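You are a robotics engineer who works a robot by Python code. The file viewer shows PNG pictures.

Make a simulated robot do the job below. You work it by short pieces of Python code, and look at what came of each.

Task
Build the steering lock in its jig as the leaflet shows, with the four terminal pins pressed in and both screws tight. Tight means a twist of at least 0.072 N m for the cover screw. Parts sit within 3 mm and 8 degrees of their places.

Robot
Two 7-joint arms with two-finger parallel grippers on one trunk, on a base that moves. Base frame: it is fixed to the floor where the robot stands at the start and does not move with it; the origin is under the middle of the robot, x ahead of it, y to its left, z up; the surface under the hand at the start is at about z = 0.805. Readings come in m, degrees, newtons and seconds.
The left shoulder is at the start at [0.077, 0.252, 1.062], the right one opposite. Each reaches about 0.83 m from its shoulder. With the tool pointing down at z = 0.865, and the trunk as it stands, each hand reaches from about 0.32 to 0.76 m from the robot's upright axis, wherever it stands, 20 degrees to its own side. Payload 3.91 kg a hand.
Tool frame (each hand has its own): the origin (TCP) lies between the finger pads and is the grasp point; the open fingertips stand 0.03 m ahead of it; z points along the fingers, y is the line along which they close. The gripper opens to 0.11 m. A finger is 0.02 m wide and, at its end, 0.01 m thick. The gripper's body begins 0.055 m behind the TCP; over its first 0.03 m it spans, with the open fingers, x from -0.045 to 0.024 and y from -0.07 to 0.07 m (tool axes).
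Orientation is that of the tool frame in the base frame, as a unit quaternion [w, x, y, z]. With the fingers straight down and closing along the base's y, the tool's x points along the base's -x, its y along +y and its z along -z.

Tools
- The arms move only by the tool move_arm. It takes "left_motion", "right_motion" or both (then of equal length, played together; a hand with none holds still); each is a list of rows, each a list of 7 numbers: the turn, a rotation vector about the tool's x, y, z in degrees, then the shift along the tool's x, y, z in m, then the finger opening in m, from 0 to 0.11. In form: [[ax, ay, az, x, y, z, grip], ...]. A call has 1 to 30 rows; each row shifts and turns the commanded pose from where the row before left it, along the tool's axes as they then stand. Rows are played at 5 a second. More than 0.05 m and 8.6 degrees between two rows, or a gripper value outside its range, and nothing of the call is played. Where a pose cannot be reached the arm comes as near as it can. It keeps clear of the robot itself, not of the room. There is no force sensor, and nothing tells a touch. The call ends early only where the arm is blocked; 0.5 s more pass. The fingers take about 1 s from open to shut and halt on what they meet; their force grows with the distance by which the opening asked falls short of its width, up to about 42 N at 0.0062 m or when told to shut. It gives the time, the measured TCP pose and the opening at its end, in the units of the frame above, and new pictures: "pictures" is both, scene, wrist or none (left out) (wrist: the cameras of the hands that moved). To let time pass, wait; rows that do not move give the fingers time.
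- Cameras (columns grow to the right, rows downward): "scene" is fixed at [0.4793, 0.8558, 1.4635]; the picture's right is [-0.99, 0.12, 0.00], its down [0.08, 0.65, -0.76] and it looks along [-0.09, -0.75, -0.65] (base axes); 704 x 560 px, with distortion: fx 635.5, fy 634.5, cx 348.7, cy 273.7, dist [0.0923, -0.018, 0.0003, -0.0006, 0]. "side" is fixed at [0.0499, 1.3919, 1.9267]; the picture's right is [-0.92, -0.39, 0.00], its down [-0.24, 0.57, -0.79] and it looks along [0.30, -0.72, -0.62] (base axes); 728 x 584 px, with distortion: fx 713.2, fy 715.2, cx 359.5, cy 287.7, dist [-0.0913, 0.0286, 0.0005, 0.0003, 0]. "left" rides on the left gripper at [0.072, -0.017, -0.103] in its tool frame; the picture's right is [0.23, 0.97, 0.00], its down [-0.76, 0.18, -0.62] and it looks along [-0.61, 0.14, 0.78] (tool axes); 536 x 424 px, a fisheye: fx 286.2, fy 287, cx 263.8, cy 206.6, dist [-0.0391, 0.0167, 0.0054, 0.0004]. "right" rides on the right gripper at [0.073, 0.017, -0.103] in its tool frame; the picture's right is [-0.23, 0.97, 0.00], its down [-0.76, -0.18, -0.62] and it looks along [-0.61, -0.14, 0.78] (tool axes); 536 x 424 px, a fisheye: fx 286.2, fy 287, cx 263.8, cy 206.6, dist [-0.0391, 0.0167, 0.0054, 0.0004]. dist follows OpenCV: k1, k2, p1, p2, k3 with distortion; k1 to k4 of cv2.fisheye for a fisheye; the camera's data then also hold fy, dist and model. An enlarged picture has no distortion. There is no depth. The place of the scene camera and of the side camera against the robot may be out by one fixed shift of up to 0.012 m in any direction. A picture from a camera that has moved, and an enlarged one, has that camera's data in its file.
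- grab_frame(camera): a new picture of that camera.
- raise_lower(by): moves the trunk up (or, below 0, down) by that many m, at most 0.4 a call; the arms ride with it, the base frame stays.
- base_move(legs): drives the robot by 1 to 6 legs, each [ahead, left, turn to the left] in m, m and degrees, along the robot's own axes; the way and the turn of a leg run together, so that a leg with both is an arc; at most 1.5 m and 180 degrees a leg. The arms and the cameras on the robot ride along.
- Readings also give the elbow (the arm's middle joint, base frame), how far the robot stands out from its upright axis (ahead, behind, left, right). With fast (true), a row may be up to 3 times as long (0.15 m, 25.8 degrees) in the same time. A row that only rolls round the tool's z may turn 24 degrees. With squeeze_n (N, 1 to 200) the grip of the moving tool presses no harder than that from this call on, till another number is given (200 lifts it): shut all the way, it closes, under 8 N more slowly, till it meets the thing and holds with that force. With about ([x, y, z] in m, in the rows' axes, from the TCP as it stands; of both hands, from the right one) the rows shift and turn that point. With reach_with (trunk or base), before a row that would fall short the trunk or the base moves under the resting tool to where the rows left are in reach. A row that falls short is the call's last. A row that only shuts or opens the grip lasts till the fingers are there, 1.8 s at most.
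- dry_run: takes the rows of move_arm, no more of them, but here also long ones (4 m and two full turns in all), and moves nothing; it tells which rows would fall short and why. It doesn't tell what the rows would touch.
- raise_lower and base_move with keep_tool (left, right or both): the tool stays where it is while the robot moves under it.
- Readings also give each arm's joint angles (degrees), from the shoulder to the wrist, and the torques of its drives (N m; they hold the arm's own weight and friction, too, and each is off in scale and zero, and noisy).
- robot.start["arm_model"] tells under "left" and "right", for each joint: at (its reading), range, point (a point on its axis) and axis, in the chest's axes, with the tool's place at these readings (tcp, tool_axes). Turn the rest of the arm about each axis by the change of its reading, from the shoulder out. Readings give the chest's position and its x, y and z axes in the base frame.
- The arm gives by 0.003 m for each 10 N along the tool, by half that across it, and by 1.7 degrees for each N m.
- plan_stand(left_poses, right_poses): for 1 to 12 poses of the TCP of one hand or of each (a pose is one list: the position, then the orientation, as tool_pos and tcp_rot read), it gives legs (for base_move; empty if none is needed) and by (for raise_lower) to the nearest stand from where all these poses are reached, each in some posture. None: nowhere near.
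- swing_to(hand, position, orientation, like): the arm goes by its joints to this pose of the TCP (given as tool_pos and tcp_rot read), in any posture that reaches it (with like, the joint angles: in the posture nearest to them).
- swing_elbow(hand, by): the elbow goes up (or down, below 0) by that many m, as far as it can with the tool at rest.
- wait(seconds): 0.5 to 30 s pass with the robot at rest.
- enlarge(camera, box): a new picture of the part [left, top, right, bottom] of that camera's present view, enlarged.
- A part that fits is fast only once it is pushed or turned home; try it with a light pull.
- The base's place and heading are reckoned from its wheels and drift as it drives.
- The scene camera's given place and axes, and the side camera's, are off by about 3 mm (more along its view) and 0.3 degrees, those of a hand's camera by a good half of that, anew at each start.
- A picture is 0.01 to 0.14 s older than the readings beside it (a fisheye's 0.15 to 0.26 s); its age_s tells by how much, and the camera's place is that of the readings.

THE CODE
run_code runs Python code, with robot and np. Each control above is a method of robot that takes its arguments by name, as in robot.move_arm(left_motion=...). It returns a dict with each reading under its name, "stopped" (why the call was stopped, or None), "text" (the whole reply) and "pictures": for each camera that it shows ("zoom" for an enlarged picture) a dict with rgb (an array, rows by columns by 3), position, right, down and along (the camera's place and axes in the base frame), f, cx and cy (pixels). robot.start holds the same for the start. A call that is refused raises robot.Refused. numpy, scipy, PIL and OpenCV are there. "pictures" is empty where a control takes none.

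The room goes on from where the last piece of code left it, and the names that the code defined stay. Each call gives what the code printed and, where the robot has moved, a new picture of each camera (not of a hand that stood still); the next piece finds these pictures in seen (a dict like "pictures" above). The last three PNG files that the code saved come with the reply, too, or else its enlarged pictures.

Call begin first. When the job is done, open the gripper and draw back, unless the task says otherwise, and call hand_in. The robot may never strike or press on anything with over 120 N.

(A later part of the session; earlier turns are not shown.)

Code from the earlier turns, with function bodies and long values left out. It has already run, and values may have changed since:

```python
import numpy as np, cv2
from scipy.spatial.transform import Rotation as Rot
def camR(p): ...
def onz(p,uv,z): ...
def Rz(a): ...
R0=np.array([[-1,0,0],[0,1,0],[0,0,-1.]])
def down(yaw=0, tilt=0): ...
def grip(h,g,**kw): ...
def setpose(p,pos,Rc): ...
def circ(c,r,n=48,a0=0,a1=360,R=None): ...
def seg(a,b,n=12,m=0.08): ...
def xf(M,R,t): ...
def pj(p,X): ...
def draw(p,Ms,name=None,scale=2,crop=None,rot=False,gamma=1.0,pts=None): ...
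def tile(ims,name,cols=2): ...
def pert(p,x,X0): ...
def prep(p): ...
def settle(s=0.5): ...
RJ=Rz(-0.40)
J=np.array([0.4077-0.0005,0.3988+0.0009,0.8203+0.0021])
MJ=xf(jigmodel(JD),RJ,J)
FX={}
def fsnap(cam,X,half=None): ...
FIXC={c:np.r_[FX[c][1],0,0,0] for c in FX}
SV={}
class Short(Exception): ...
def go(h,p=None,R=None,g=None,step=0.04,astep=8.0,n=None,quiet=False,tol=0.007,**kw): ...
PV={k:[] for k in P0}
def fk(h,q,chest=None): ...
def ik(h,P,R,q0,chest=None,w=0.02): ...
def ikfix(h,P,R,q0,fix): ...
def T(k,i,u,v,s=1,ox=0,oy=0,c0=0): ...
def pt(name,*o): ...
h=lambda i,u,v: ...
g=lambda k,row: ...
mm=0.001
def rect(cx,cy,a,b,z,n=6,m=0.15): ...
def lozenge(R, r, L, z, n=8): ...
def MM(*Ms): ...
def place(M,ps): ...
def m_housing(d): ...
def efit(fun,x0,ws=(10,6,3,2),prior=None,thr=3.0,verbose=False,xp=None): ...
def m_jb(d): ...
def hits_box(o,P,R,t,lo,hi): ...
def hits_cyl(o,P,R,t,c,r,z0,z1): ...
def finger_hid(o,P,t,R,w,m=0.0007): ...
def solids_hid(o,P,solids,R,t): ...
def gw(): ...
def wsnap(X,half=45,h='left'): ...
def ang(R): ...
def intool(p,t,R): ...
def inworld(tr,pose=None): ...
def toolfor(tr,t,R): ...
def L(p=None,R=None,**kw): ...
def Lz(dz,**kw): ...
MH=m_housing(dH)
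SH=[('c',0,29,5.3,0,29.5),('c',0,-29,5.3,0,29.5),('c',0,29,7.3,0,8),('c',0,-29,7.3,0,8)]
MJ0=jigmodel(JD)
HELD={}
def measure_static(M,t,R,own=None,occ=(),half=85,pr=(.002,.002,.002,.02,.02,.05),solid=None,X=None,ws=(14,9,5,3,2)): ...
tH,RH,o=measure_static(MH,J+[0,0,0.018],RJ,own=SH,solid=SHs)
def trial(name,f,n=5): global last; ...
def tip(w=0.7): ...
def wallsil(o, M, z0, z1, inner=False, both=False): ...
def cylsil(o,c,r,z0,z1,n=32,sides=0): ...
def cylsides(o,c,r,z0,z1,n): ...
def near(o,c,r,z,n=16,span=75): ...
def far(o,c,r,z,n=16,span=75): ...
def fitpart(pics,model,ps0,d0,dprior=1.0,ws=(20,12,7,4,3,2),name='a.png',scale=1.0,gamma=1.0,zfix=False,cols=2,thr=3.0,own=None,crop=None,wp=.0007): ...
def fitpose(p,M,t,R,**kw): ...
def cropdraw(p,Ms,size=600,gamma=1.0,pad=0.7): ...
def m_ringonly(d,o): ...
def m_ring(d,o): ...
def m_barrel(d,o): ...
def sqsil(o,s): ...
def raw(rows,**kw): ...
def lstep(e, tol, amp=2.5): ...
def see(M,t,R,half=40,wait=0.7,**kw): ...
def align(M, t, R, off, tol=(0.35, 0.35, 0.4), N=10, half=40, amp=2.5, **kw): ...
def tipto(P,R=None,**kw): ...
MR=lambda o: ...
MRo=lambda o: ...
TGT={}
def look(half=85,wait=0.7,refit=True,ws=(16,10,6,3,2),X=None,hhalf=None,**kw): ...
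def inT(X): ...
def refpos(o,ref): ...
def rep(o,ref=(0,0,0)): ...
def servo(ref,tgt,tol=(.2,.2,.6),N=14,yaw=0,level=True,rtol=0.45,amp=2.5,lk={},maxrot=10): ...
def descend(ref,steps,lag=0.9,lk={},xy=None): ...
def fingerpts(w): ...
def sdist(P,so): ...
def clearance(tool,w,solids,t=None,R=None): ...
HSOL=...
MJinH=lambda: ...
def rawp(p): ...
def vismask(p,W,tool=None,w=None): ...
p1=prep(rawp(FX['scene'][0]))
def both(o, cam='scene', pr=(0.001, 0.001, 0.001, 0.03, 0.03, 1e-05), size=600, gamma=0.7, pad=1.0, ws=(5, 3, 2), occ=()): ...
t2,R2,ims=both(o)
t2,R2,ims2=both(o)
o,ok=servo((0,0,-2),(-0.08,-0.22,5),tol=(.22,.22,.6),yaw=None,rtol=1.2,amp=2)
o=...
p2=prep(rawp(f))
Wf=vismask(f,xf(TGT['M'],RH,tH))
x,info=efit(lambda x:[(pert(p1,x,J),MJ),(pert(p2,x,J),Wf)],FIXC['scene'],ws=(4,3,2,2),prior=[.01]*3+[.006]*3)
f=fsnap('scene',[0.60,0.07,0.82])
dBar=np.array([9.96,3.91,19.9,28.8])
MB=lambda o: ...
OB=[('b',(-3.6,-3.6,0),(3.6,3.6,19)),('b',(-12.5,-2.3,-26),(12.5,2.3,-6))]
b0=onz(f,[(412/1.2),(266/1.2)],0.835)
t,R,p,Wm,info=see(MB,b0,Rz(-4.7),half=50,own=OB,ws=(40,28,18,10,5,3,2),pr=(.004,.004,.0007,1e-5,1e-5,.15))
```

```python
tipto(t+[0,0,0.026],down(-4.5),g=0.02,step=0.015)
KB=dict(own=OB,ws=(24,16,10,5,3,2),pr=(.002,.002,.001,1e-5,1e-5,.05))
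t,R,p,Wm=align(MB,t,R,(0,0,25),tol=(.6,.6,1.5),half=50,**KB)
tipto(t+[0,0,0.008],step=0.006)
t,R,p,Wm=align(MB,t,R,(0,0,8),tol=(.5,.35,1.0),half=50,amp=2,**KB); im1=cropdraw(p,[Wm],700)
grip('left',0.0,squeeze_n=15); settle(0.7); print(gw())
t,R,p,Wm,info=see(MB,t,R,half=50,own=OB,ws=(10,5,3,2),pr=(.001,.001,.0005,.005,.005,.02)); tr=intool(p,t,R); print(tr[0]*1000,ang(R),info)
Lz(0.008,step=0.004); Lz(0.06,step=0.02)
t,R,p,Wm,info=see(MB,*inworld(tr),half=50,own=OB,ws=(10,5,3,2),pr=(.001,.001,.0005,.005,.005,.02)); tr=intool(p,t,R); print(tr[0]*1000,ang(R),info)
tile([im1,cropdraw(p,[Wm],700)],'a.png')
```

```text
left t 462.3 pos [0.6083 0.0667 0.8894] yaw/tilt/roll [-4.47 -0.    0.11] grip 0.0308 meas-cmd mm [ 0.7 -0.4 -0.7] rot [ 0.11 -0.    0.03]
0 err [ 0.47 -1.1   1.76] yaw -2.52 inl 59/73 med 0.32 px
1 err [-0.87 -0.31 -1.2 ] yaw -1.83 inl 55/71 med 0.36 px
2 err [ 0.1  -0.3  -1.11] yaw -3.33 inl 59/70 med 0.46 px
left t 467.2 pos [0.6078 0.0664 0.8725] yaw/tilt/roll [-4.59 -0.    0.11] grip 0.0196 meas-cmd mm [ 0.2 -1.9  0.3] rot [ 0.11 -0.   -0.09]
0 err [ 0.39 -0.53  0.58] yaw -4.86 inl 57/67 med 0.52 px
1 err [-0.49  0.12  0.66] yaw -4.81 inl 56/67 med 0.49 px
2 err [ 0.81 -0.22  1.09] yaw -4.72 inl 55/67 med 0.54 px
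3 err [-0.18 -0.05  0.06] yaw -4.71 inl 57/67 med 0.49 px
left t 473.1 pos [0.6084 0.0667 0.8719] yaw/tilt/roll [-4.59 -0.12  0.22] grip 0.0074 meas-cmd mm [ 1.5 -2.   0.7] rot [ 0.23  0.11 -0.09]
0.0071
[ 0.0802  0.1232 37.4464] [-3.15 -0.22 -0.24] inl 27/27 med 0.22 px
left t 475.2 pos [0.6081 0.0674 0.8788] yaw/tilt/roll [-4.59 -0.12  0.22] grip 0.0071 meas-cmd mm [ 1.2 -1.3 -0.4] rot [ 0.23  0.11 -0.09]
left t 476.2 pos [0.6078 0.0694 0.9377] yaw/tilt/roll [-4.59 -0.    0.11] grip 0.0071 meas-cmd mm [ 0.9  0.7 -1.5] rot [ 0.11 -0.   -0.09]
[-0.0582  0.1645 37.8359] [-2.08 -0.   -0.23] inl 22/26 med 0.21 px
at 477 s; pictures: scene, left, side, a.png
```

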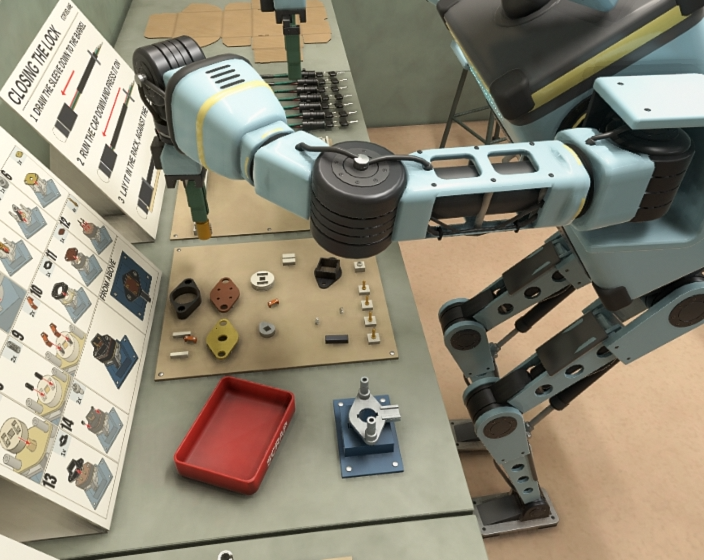

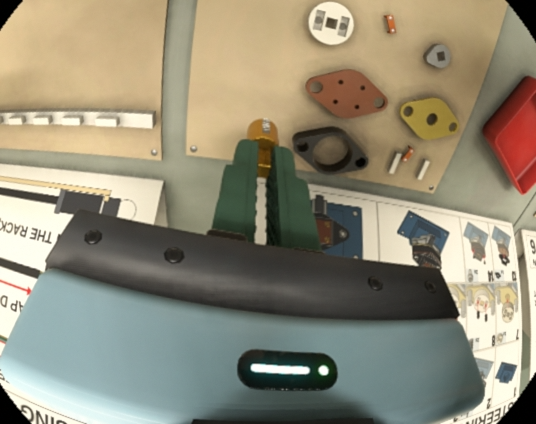

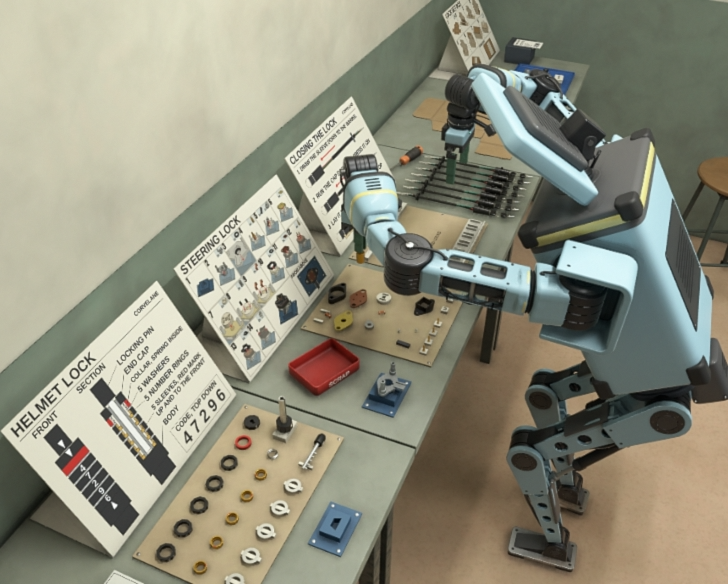

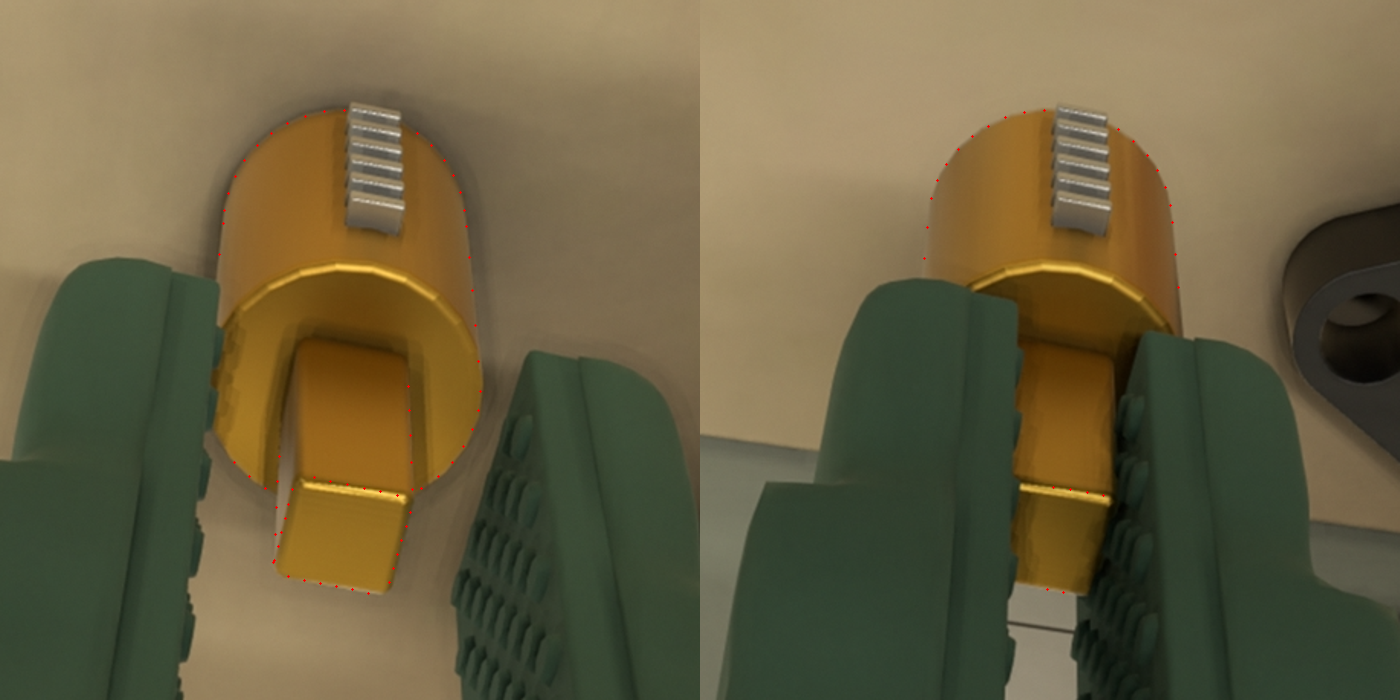

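```python
HELD.clear(); HELD.update(M=MB,own=OB,solid=[('c',0,0,10.8,-29.5,0.5),('b',(-13,-3,-27),(13,3,-5))],tr=(np.array([0,0.1,37.7])*mm,R0.T.copy()),pr=(.0005,.0005,.0003,.002,.002,1e-5),half=45,c=(0,0,-5))
Lz(0.02); L([J[0],J[1],0.96],down(-0.5))
L(tH+[0,0,0.0377+0.029+0.012],step=0.02)
def fixed_on_target(cam,o,X=None):
    f=fsnap(cam,TGT['t'] if X is None else X); M=TGT['M']; M=M(TGT['R'].T@(f['position']-TGT['t'])*1000) if callable(M) else M
    W=vismask(f,xf(M,TGT['R'],TGT['t']),o['tool'],gw())
    if HELD: W=W[~solids_hid(f['position'],W[:,:3],HELD['solid'],o['part'][1],o['part'][0])]
    x,info=efit(lambda x:[(pert(f,np.r_[x,0,0,0],J),W)],np.zeros(3),ws=(6,4,3,2),prior=[.001]*3); print(cam,'trim',(x*1000).round(2),info)
    return pert(f,np.r_[x,0,0,0],J),W
def both(o,cam='scene',pr=(.001,.001,.001,.03,.03,1e-5),size=600,gamma=0.7,pad=1.0,ws=(5,3,2),occ=(),M2=None):
    t,R=o['part']; f,Wt=fixed_on_target(cam,o); ps=[o['pht'],f]; Ms=[]
    for p in ps:
        M=M2 or HELD['M']; M=M(R.T@(p['position']-t)*1000) if callable(M) else M; W=xf(M,R,t)
        hid=finger_hid(p['position'],W[:,:3],*o['tool'],gw())|solids_hid(p['position'],W[:,:3],HELD.get('own') or [],R,t)|solids_hid(p['position'],W[:,:3],list(occ)+TGT['own'],TGT['R'],TGT['t'])
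        Ms.append(M[~hid])
    g=lambda x:(t+x[:3],Rot.from_rotvec(x[3:]).as_matrix()@R)
    x,info=efit(lambda x:[(p,xf(M,g(x)[1],g(x)[0])) for p,M in zip(ps,Ms)],np.zeros(6),ws=ws,prior=pr)
    print('two views: shift',(x[:3]*1000).round(2),'turn',np.degrees(x[3:]).round(2),info,[len(M) for M in Ms])
    t2,R2=g(x); ims=[]
    for p,M,ex in zip(ps,Ms,([],[Wt])):
        W=xf(M if len(M) else Ms[0],R2,t2); uv=pj(p,xf(Ms[0],R2,t2)[:,:3]); c=(uv.min(0)+uv.max(0))/2; h=(uv.max(0)-uv.min(0)).max()*pad+8
        ims.append(draw(p,[W]+ex,scale=size/(2*h),gamma=gamma,crop=(c[0]-h,c[1]-h,c[0]+h,c[1]+h)))
    return t2,R2,ims
o=look(); rep(o,(0,0,-29)); t2,R2,ims=both(o,pr=(.001,.001,.001,.01,.01,1e-5),size=650,gamma=1,pad=0.8); tile([draw(o['p'],o['W'],scale=1.2)]+ims,'a.png',3)
```

```text
left t 477.4 pos [0.6062 0.0682 0.9596] yaw/tilt/roll [-4.59 -0.    0.11] grip 0.0071 meas-cmd mm [-0.7 -0.5  0.4] rot [ 0.11 -0.   -0.09]
left t 480.0 pos [0.4072 0.3981 0.9603] yaw/tilt/roll [-0.69 -0.    0.11] grip 0.0071 meas-cmd mm [ 0.  -1.6  0.3] rot [ 0.11 -0.   -0.19]
left t 480.9 pos [0.4068 0.3969 0.9177] yaw/tilt/roll [-0.57 -0.12  0.23] grip 0.0071 meas-cmd mm [-0.1 -2.3 -0.6] rot [ 0.23  0.11 -0.07]
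ref [-0.26 -1.46 13.34] ypr [-0.12  0.41  0.41] | in tool [ 0.16 -0.02 37.56] | tip [ 0.15 -1.71 49.89] ('inl 22/27 med 0.24 px', 'inl 210/215 med 0.25 px')
scene trim [-0.08 -1.08 -1.4 ] inl 182/236 med 0.39 px
two views: shift [-0.04  0.02  0.12] turn [-0.08 -0.02  0.  ] inl 42/46 med 0.20 px [27, 19]
at 482 s; pictures: scene, left, side, a.png
```

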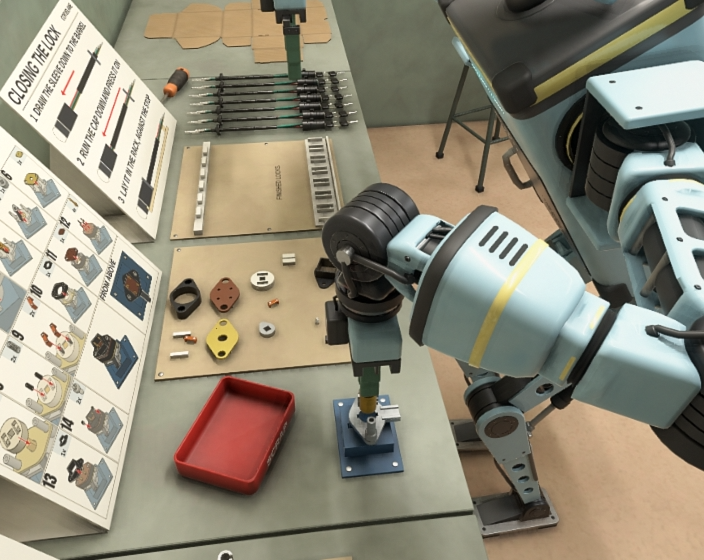

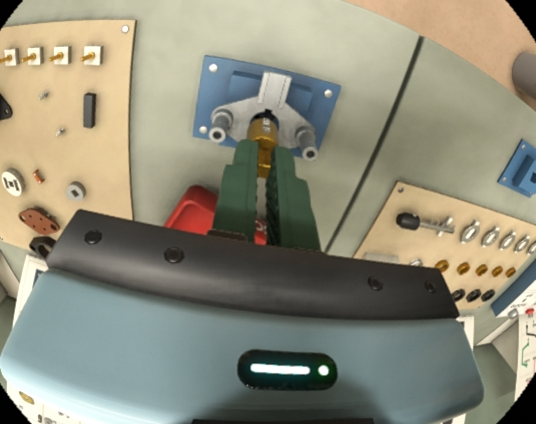

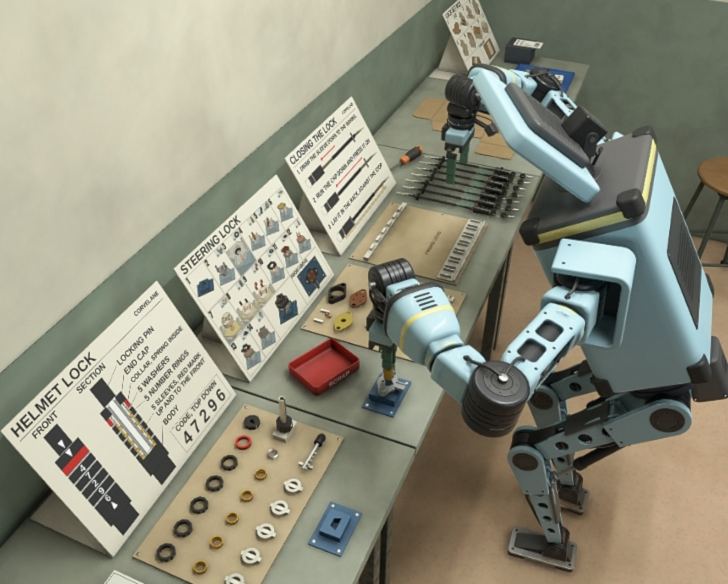

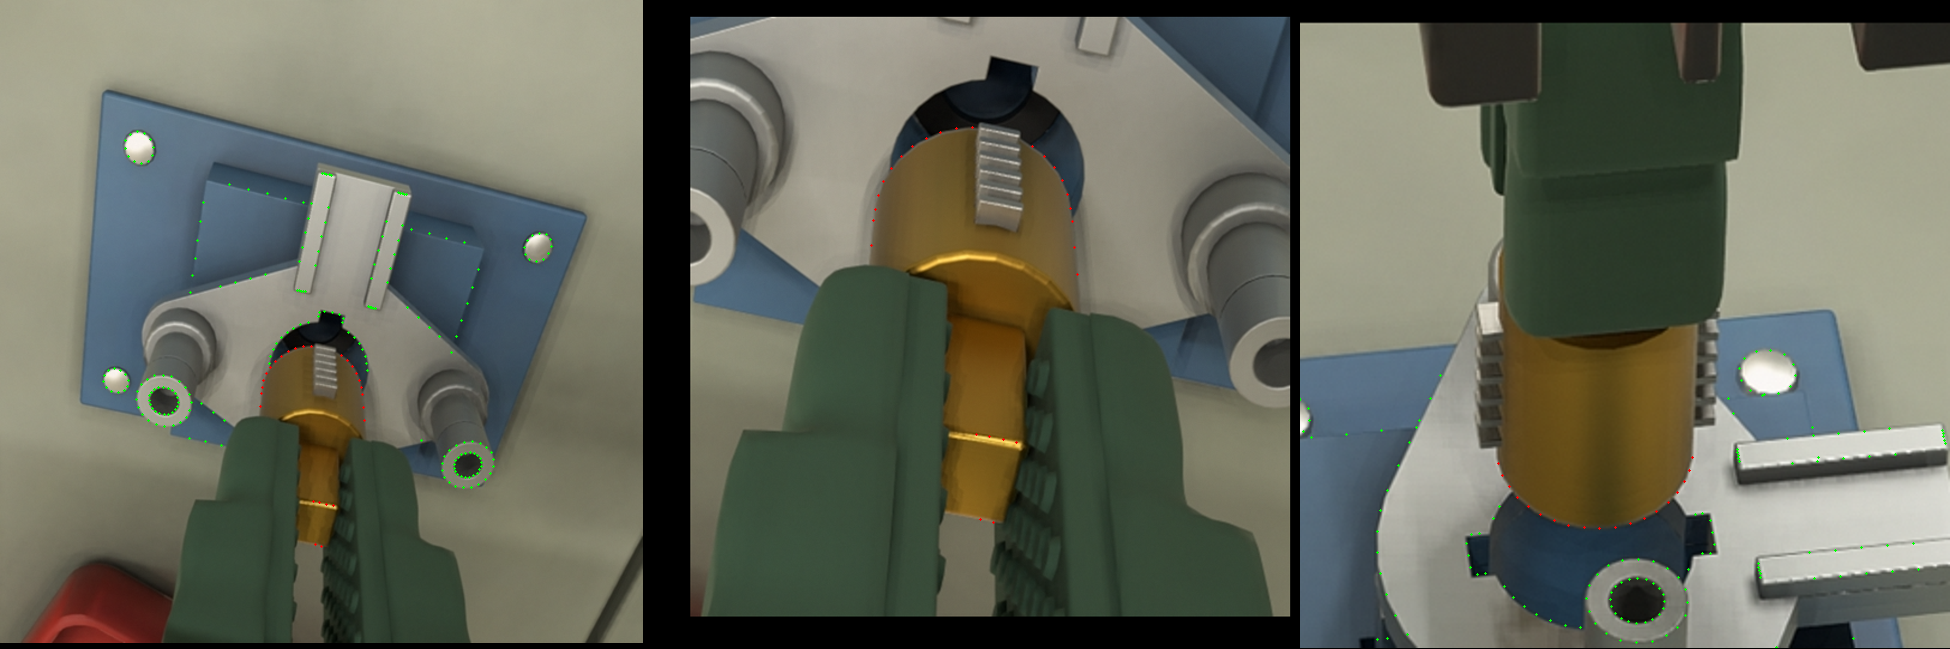

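```python
OWNH=list(TGT['own'])
def retarget(o,Mh=None,extra=()):
    global tH,RH
    p=o['pt']; occ=[(HELD['solid'],*o['part'])] if HELD else []
    tj,Rj,W2,i2=fitpose(p,MJ0,J,RJ,occ=occ+[(TGT['own'],tH,RH)],pr=(.001,.001,.001,.003,.003,.01),ws=(4,3,2))
    th,Rh,W1,i1=fitpose(p,MH if Mh is None else Mh,tH,RH,own=TGT.get('hown',SH),occ=occ,pr=(.001,.001,.001,.004,.004,.03),ws=(6,4,3,2))
    Rw=RJ@Rj.T; tw=J-Rw@tj; tH,RH=Rw@th+tw,Rw@Rh
    print('housing in jig',(RJ.T@(tH-J)*1000).round(2),ang(RJ.T@RH),i1,i2)
    TGT.update(t=tH,R=RH,M=np.vstack([MH if Mh is None else Mh,MJinH()]))
retarget(o)
o,ok=servo((0,0,-29),(0,0,1.8),tol=(.22,.22,.7),level=False); print(ok); rep(o,(0,0,-29))
t2,R2,ims=both(o,pr=(.001,.001,.001,.01,.01,1e-5),size=650,gamma=1,pad=0.8); tile(ims,'a.png',2)
```

```text
housing in jig [-0.58 -0.11 17.23] [ 0.09 -0.05  0.13] inl 153/153 med 0.12 px inl 55/60 med 0.18 px
0 err [-0.39 -1.43 11.44] rot [-0.   -0.   -0.32] ('inl 22/27 med 0.24 px', 'inl 210/213 med 0.13 px')
1 err [ 0.5   0.47 -0.71] rot [-0.   -0.   -0.33] ('inl 23/27 med 0.22 px', 'inl 183/187 med 0.14 px')
2 err [0.2  0.31 0.85] rot [-0.   -0.   -0.31] ('inl 23/27 med 0.21 px', 'inl 192/196 med 0.15 px')
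3 err [ 0.17  0.   -1.04] rot [-0.   -0.   -0.33] ('inl 24/27 med 0.23 px', 'inl 188/192 med 0.14 px')
4 err [ 0.2   0.05 -0.16] rot [-0.   -0.   -0.32] ('inl 23/27 med 0.24 px', 'inl 188/192 med 0.14 px')
True
ref [0.2  0.05 1.64] ypr [-0.32  0.27  0.02] | in tool [ 0.17  0.01 37.49] | tip [ 0.53  0.01 38.13] ('inl 23/27 med 0.24 px', 'inl 188/192 med 0.14 px')
scene trim [-0.14 -0.04 -0.24] inl 164/211 med 0.47 px
two views: shift [-0.19 -0.11  0.41] turn [ 0.16 -0.1   0.  ] inl 34/39 med 0.21 px [27, 12]
at 488 s; pictures: scene, left, side, a.png
```

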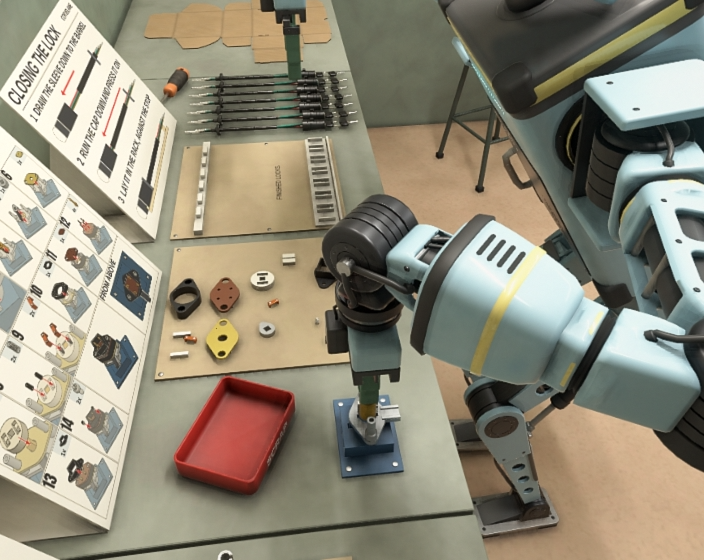

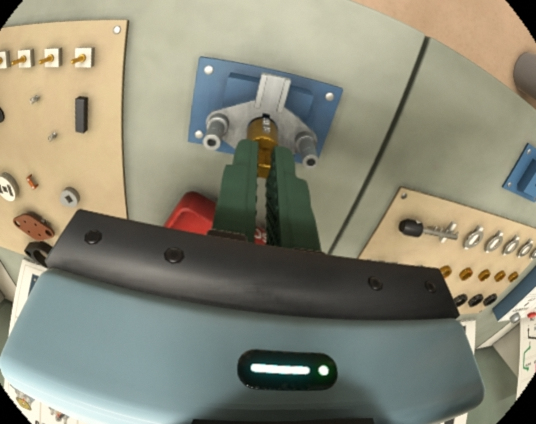

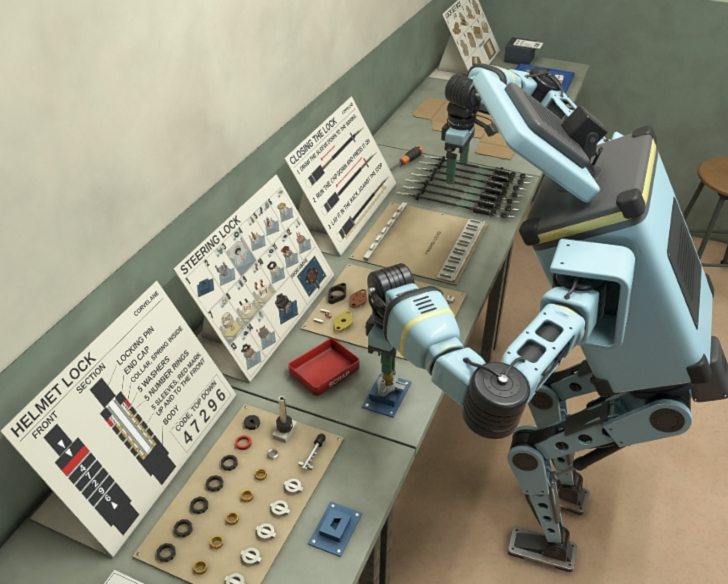

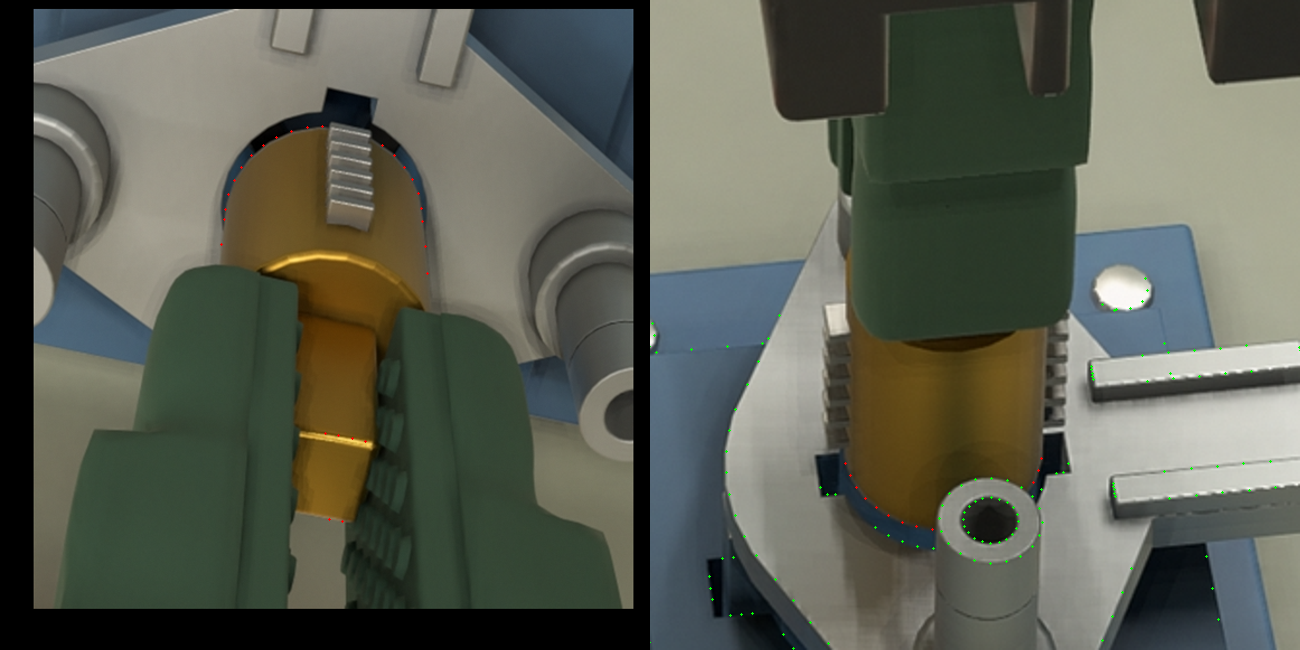

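```python
o,ok=descend((0,0,-29),[4,3,5,8,6,3]); print(clearance(o['tool'],gw(),HSOL)); draw(o['p'],o['W'],'a.png',1.4);
```

```text
ref [0.25 0.01 1.53] ypr [-0.32  0.25  0.03] | in tool [ 0.14 -0.03 37.6 ] | tip [ 0.53  0.01 38.13] ('inl 23/27 med 0.24 px', 'inl 189/193 med 0.14 px')
lag 0.73 ref [ 0.01  0.02 -1.74] ypr [-0.32  0.59  0.03] | in tool [ 0.28 -0.09 37.53] | tip [ 0.61  0.08 34.79] ('inl 16/27 med 0.72 px', 'inl 170/174 med 0.13 px')
lag 0.08 ref [ 0.92  0.3  -5.03] ypr [-0.31  0.08 -0.  ] | in tool [-0.26  0.15 38.04] | tip [ 0.73  0.14 32.02] ('inl 18/27 med 0.71 px', 'inl 181/185 med 0.15 px')
lag 0.13 ref [ 1.21  0.05 -9.93] ypr [-0.34 -0.08 -0.11] | in tool [-0.26  0.07 37.98] | tip [ 0.94  0.02 27.04] ('inl 10/25 med 0.32 px', 'inl 175/182 med 0.14 px')
lag 0.27 ref [  0.67   0.08 -17.73] ypr [-0.33  0.17 -0.14] | in tool [ 0.09 -0.04 37.63] | tip [ 0.86  0.18 18.9 ] ('inl 5/25 med 0.61 px', 'inl 171/177 med 0.14 px')
lag 0.23 ref [  0.94   0.24 -23.64] ypr [-0.3  -0.01 -0.11] | in tool [-0.    0.22 37.73] | tip [ 0.93  0.05 13.09] ('inl 8/27 med 0.11 px', 'inl 170/174 med 0.18 px')
lag -0.77 ref [  1.53  -0.36 -27.53] ypr [-0.29 -0.28 -0.11] | in tool [-0.54 -0.38 38.44] | tip [0.85 0.06 9.91] ('inl 7/26 med 0.27 px', 'inl 175/179 med 0.20 px')
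[2.9, 3.0, 8.6, 8.7, 9.8, 9.7, 9.9]
at 497 s; pictures: scene, left, side, a.png
```

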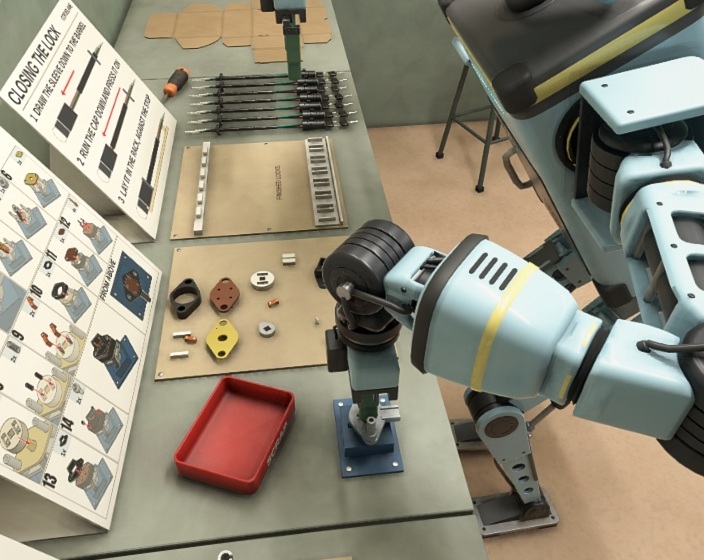

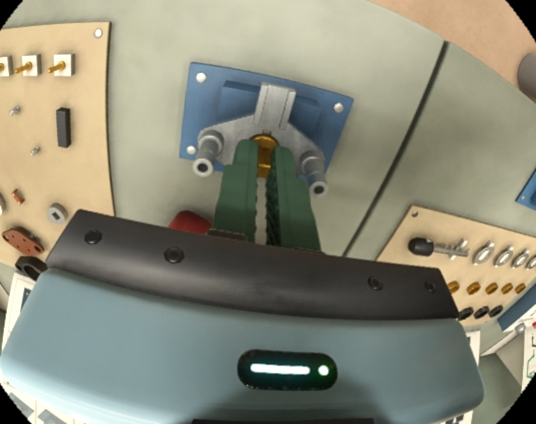

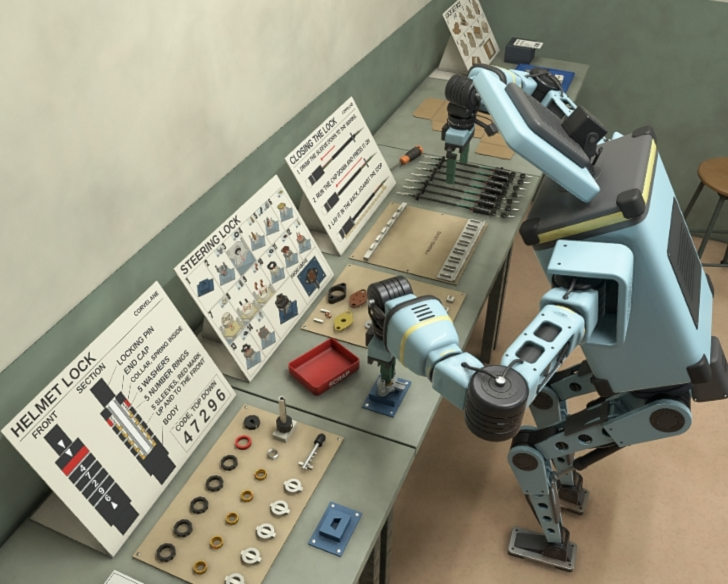

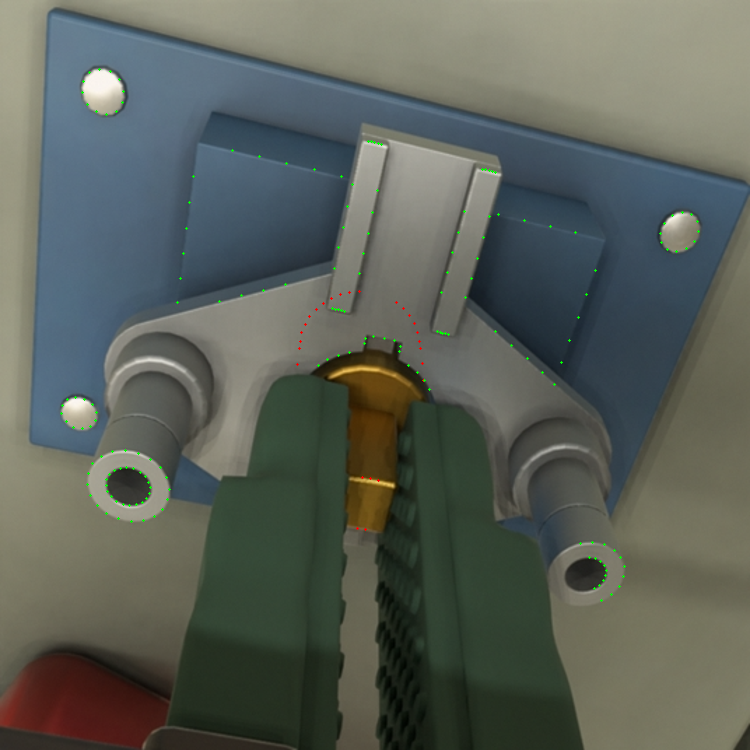

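```python
HELD['tr']=(np.array([0.15,0,37.55])*mm,R0.T.copy())
o,ok=descend((0,0,0),[1,1,1,1],lk=dict(refit=False),lag=0.6)
grip('left',0.0105); settle(0.5); HELD.clear(); Lz(0.03,step=0.005); grip('left',0.07)
BSOL=[('c',0,0,10.2,-29,0.3),('b',(-4.3,-4.3,0),(4.3,4.3,20.3))]
TGT['own']=OWNH+BSOL; TGT['hown']=SH+BSOL[1:]
o=look(); retarget(o)
def m_shaft(o): return MM(circ([0,0,0],9.9,30),rect(0,0,3.91,3.91,19.9,6))
p=wsnap(tH+[0,0,0.008],40); p=setpose(p,o['pt']['position'],camR(o['pt']))
t,R,Wm,info=fitpose(p,m_shaft,tH,RH,own=OB[:1],pr=(.001,.001,.001,.01,.01,.05),ws=(10,6,3,2),fingers=False); print(inT(t),ang(RH.T@R),info); tB,RB=t,R
draw(p,[Wm],'a.png',1.5);
```

```text
ref [0.69 0.09 2.41] ypr [-0.29  0.01  0.17] | in tool [ 0.15  0.   37.55] | tip [0.85 0.06 9.96] ('', 'inl 174/179 med 0.20 px')
lag 0.17 ref [0.77 0.12 1.58] ypr [-0.29 -0.01  0.16] | in tool [ 0.15  0.   37.55] | tip [0.92 0.1  9.13] ('', 'inl 174/179 med 0.20 px')
lag -0.15 ref [0.76 0.16 0.34] ypr [-0.29  0.    0.17] | in tool [ 0.15  0.   37.55] | tip [0.91 0.13 7.89] ('', 'inl 174/178 med 0.21 px')
lag 0.02 ref [ 0.77  0.13 -0.56] ypr [-0.28 -0.02  0.16] | in tool [ 0.15  0.   37.55] | tip [0.92 0.11 6.99] ('', 'inl 173/179 med 0.20 px')
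lag 1.03 ref [ 0.75  0.14 -0.54] ypr [-0.28 -0.02  0.15] | in tool [ 0.15  0.   37.55] | tip [0.9  0.12 7.01] ('', 'inl 173/177 med 0.20 px')
held up
left t 502.4 pos [0.4082 0.3985 0.8738] yaw/tilt/roll [-0.57 -0.    0.11] grip 0.0103 meas-cmd mm [ 0.7 -1.2 -2.8] rot [ 0.11 -0.   -0.07]
left t 504.6 pos [0.408  0.3998 0.9053] yaw/tilt/roll [-0.57 -0.    0.11] grip 0.0103 meas-cmd mm [ 0.5  0.1 -1.3] rot [ 0.11 -0.   -0.07]
left t 505.3 pos [0.4082 0.3998 0.9055] yaw/tilt/roll [-0.57 -0.    0.11] grip 0.0699 meas-cmd mm [ 0.7  0.1 -1.1] rot [ 0.11 -0.   -0.07]
housing in jig [-0.43 -0.02 17.23] [ 0.08 -0.23  0.08] inl 177/182 med 0.13 px inl 55/63 med 0.20 px
[-3.9157 -0.9087  9.2634] [1.02 0.75 1.15] inl 41/50 med 0.28 px
at 506 s; pictures: scene, left, side, a.png
```

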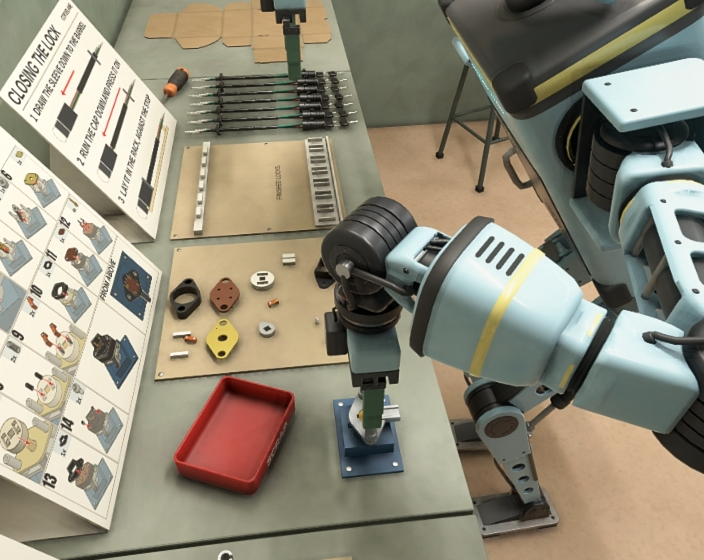

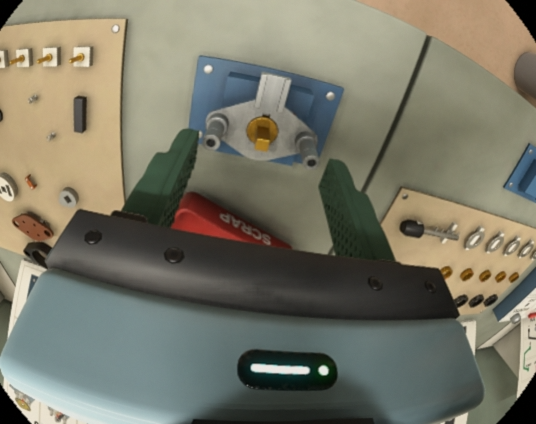

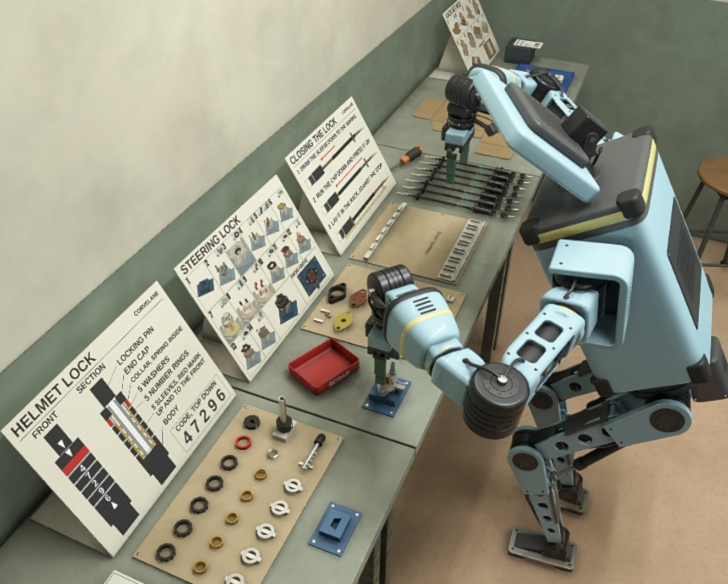

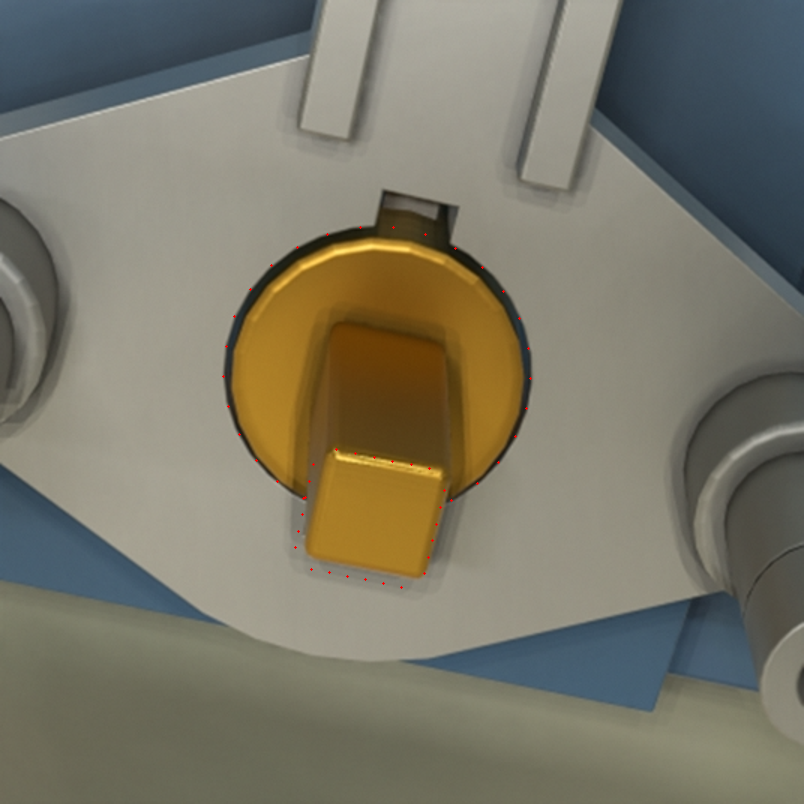

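```python
Hm=cv2.getPerspectiveTransform(np.float32([(239,243),(679,365),(672,656),(213,515)]),np.float32([(27,46),(27,-46),(-27,-46),(-27,46)]))
for n,uv in dict(boltL=(407,667),boltR=(459,683),railL=(389,630),railR=(480,657),screwL=(305,399),screwR=(589,481),pin1=(399,379),pin2=(497,408),pin3=(394,473),pin4=(492,502),sock1=(372,336),sock2=(525,548)).items():
    print(n,cv2.perspectiveTransform(np.float32([[uv]]),Hm)[0,0].round(1))
def camout(R,r,Ln,n=8):
    al=np.degrees(np.arccos((R-r)/Ln)); c,s=np.cos(np.radians(al)),np.sin(np.radians(al))
    return np.vstack([circ([0,0,0],R,3*n,al,360-al),circ([Ln,0,0],r,n,-al,al),seg((Ln+r*c,r*s,0),(R*c,R*s,0),n),seg((R*c,-R*s,0),(Ln+r*c,-r*s,0),n)])
def m_cam(d,o):
    R,r,Ln,s,H=d; out=camout(R,r,Ln)
    return MM(out,rect(0,0,s,s,0,6))
pC,dC,_=fitpart(PV['cam']+[SV['E']['scene']],m_cam,[0.5219,0.2156,0.8125,-60],[10.5,5,11,4.4,6],crop=480,cols=3,name='a.png')
def m_bolt(d,o):
    a,b,H=d; return MM(wallsil(o,rect(0,0,a,b,0,8,.12),-H+.2,-.2))
pBo,dBo,_=fitpart(PV['bolt'],m_bolt,[0.4264,0.2439,0.8112,-4.5],[16,5,6],crop=480,cols=3,name='b.png')
def m_plate(d,o):
    R,r,Lh,rh,rc,th=d
    return MM(lozenge(R,r,Lh,0),circ([0,Lh,0],rh,20),circ([0,-Lh,0],rh,20),circ([0,0,0],rc,24))
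pP,dP,_=fitpart(PV['plate']+[SV['D']['scene']],m_plate,[0.582,0.228,0.8165,-0.6],[22,8.5,29,5.5,6.3,2],crop=600,cols=3,name='c.png')
```

```text
boltL [-43.5   4.9]
boltR [-43.4  -5.4]
railL [-37.9   8.9]
railR [-37.7  -9.2]
screwL [ 0.  29.2]
screwR [  0.2 -28.9]
pin1 [ 9.1 10.3]
pin2 [  8.9 -10. ]
pin3 [-9. 10.]
pin4 [ -9. -10.]
sock1 [15.9 16.4]
sock2 [-15.7 -16.9]
inl 216/216 med 0.12 px pose [521.61 215.69 813.81] -58.47 dims [10.95  5.02 10.9   4.34  6.  ]
 cam shifts [[-0.23, -0.13, -0.16, 0.07], [0.3, 0.15, 0.08, -0.08], [-0.62, -0.17, 0.69, 0.03]]
inl 55/64 med 0.18 px pose [427.21 243.82 808.08] -4.67 dims [16.38  5.86 -0.39]
 cam shifts [[-0.03, 0.03, 0.43, 0.04], [0.03, -0.03, -0.42, -0.04]]
inl 364/384 med 0.18 px pose [582.35 227.74 816.07] -0.5 dims [21.75  8.31 28.9   5.49  6.68  2.  ]
 cam shifts [[0.5, -0.51, -0.29, -0.12], [-0.35, 0.6, 0.27, 0.06], [-1.21, -0.71, 0.18, 0.1]]
at 506 s; pictures: a.png, b.png, c.png
```

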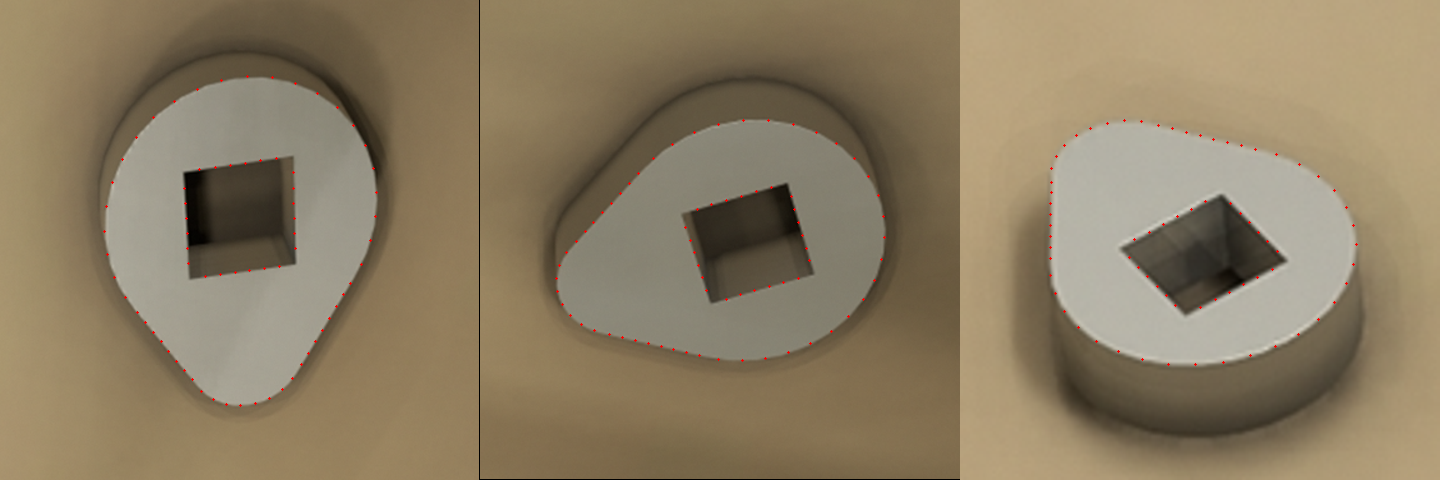

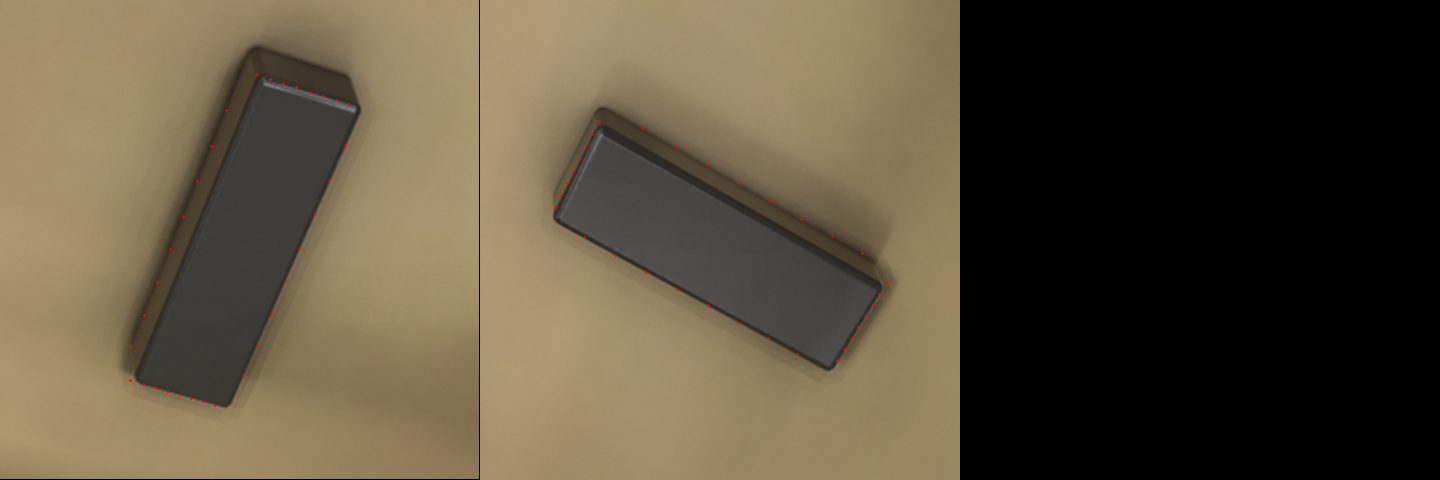

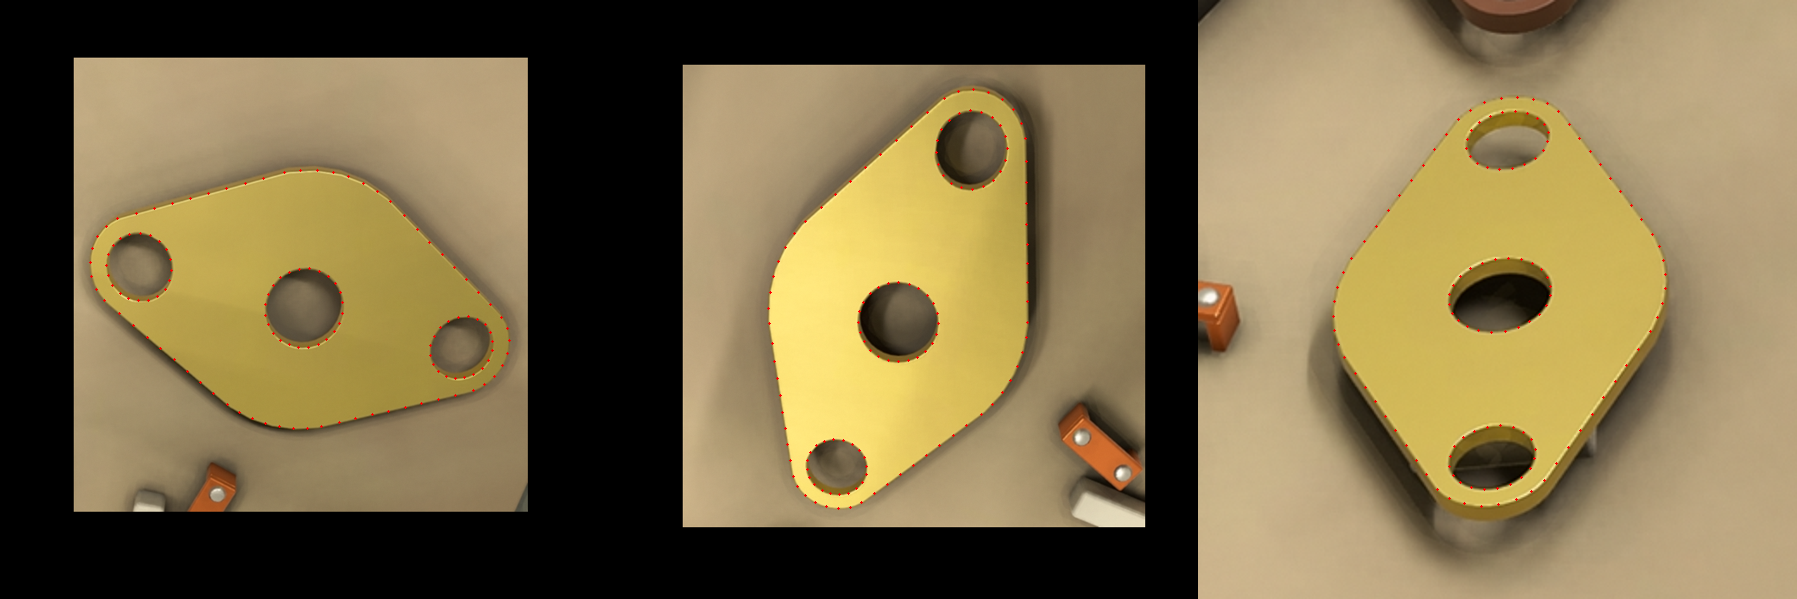

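```python
dCam=np.array([10.98,5.02,10.95,4.35,7.2]); MC=m_cam(dCam,None)
Lz(0.03); L([0.5229,0.2136,0.93],down(31.5),g=0.034)
f=fsnap('scene',J+[0,0,0.02]); p2=prep(rawp(f)); Wf=vismask(f,xf(TGT['M'],RH,tH))
x,info=efit(lambda x:[(pert(p1,x,J),MJ),(pert(p2,x,J),Wf)],np.r_[FX['scene'][1],0,0,0],ws=(8,6,4,3,2,2),prior=[.01]*3+[.006]*3); print(x*[1e3,1e3,1e3,57.3,57.3,57.3],info); FIXC['scene']=x
tipto([0.5229,0.2136,0.835],step=0.03)
KC=dict(ws=(24,16,10,5,3,2),pr=(.002,.002,.002,1e-5,1e-5,.05))
t,R,p,Wm,info=see(MC,pC[:3],Rz(pC[3]),half=45,**KC); print(t,ang(R),info)
off=R@[2.5,0,0]
tipto(t+off*mm+[0,0,0.004],down(ang(R)[0]+90),step=0.008)
t,R,p,Wm=align(MC,t,R,off+[0,0,4],tol=(.6,.6,1),half=45,**KC)
raw([(0,0,-2)]*3+[(0,0,-1)])
t,R,p,Wm=align(MC,t,R,off+[0,0,-3.6],tol=(.6,.6,.45),half=45,amp=1.5,**KC); im1=cropdraw(p,[Wm],700)
tile([im1,draw(pert(p2,x,J),[Wf],scale=1.2)],'a.png')
```

```text
left t 506.6 pos [0.4075 0.4    0.9349] yaw/tilt/roll [-0.57  0.11  0.12] grip 0.0699 meas-cmd mm [-0.3  0.3 -0.8] rot [ 0.11 -0.12 -0.07]
left t 508.3 pos [0.5218 0.2122 0.9286] yaw/tilt/roll [31.69  0.03  0.11] grip 0.0458 meas-cmd mm [-1.1 -1.4 -1.4] rot [0.11 0.03 0.19]
[ 6.9881 -0.3703 -3.3482  0.1251 -0.3866  0.3407] inl 384/448 med 0.33 px
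left t 509.8 pos [0.5214 0.2132 0.8643] yaw/tilt/roll [31.58  0.11 -0.03] grip 0.0339 meas-cmd mm [-1.5 -0.4 -0.7] rot [ 0.03 -0.11  0.08]
[0.5235 0.2159 0.8104] [-41.  -0.   0.] inl 24/72 med 0.15 px
left t 511.5 pos [0.525  0.2111 0.8422] yaw/tilt/roll [48.93  0.26  0.01] grip 0.0339 meas-cmd mm [-0.4 -3.2 -2.2] rot [ 0.2  -0.16 -0.07]
0 err [-0.18 -1.02 -2.6 ] yaw -57.94 inl 71/72 med 0.16 px
1 err [-0.06  0.1   0.41] yaw -57.9 inl 71/72 med 0.16 px
0 err [0.24 1.21 0.38] yaw -57.93 inl 71/72 med 0.15 px
1 err [0.12 0.24 0.39] yaw -57.92 inl 71/72 med 0.16 px
at 516 s; pictures: scene, left, side, a.png
```

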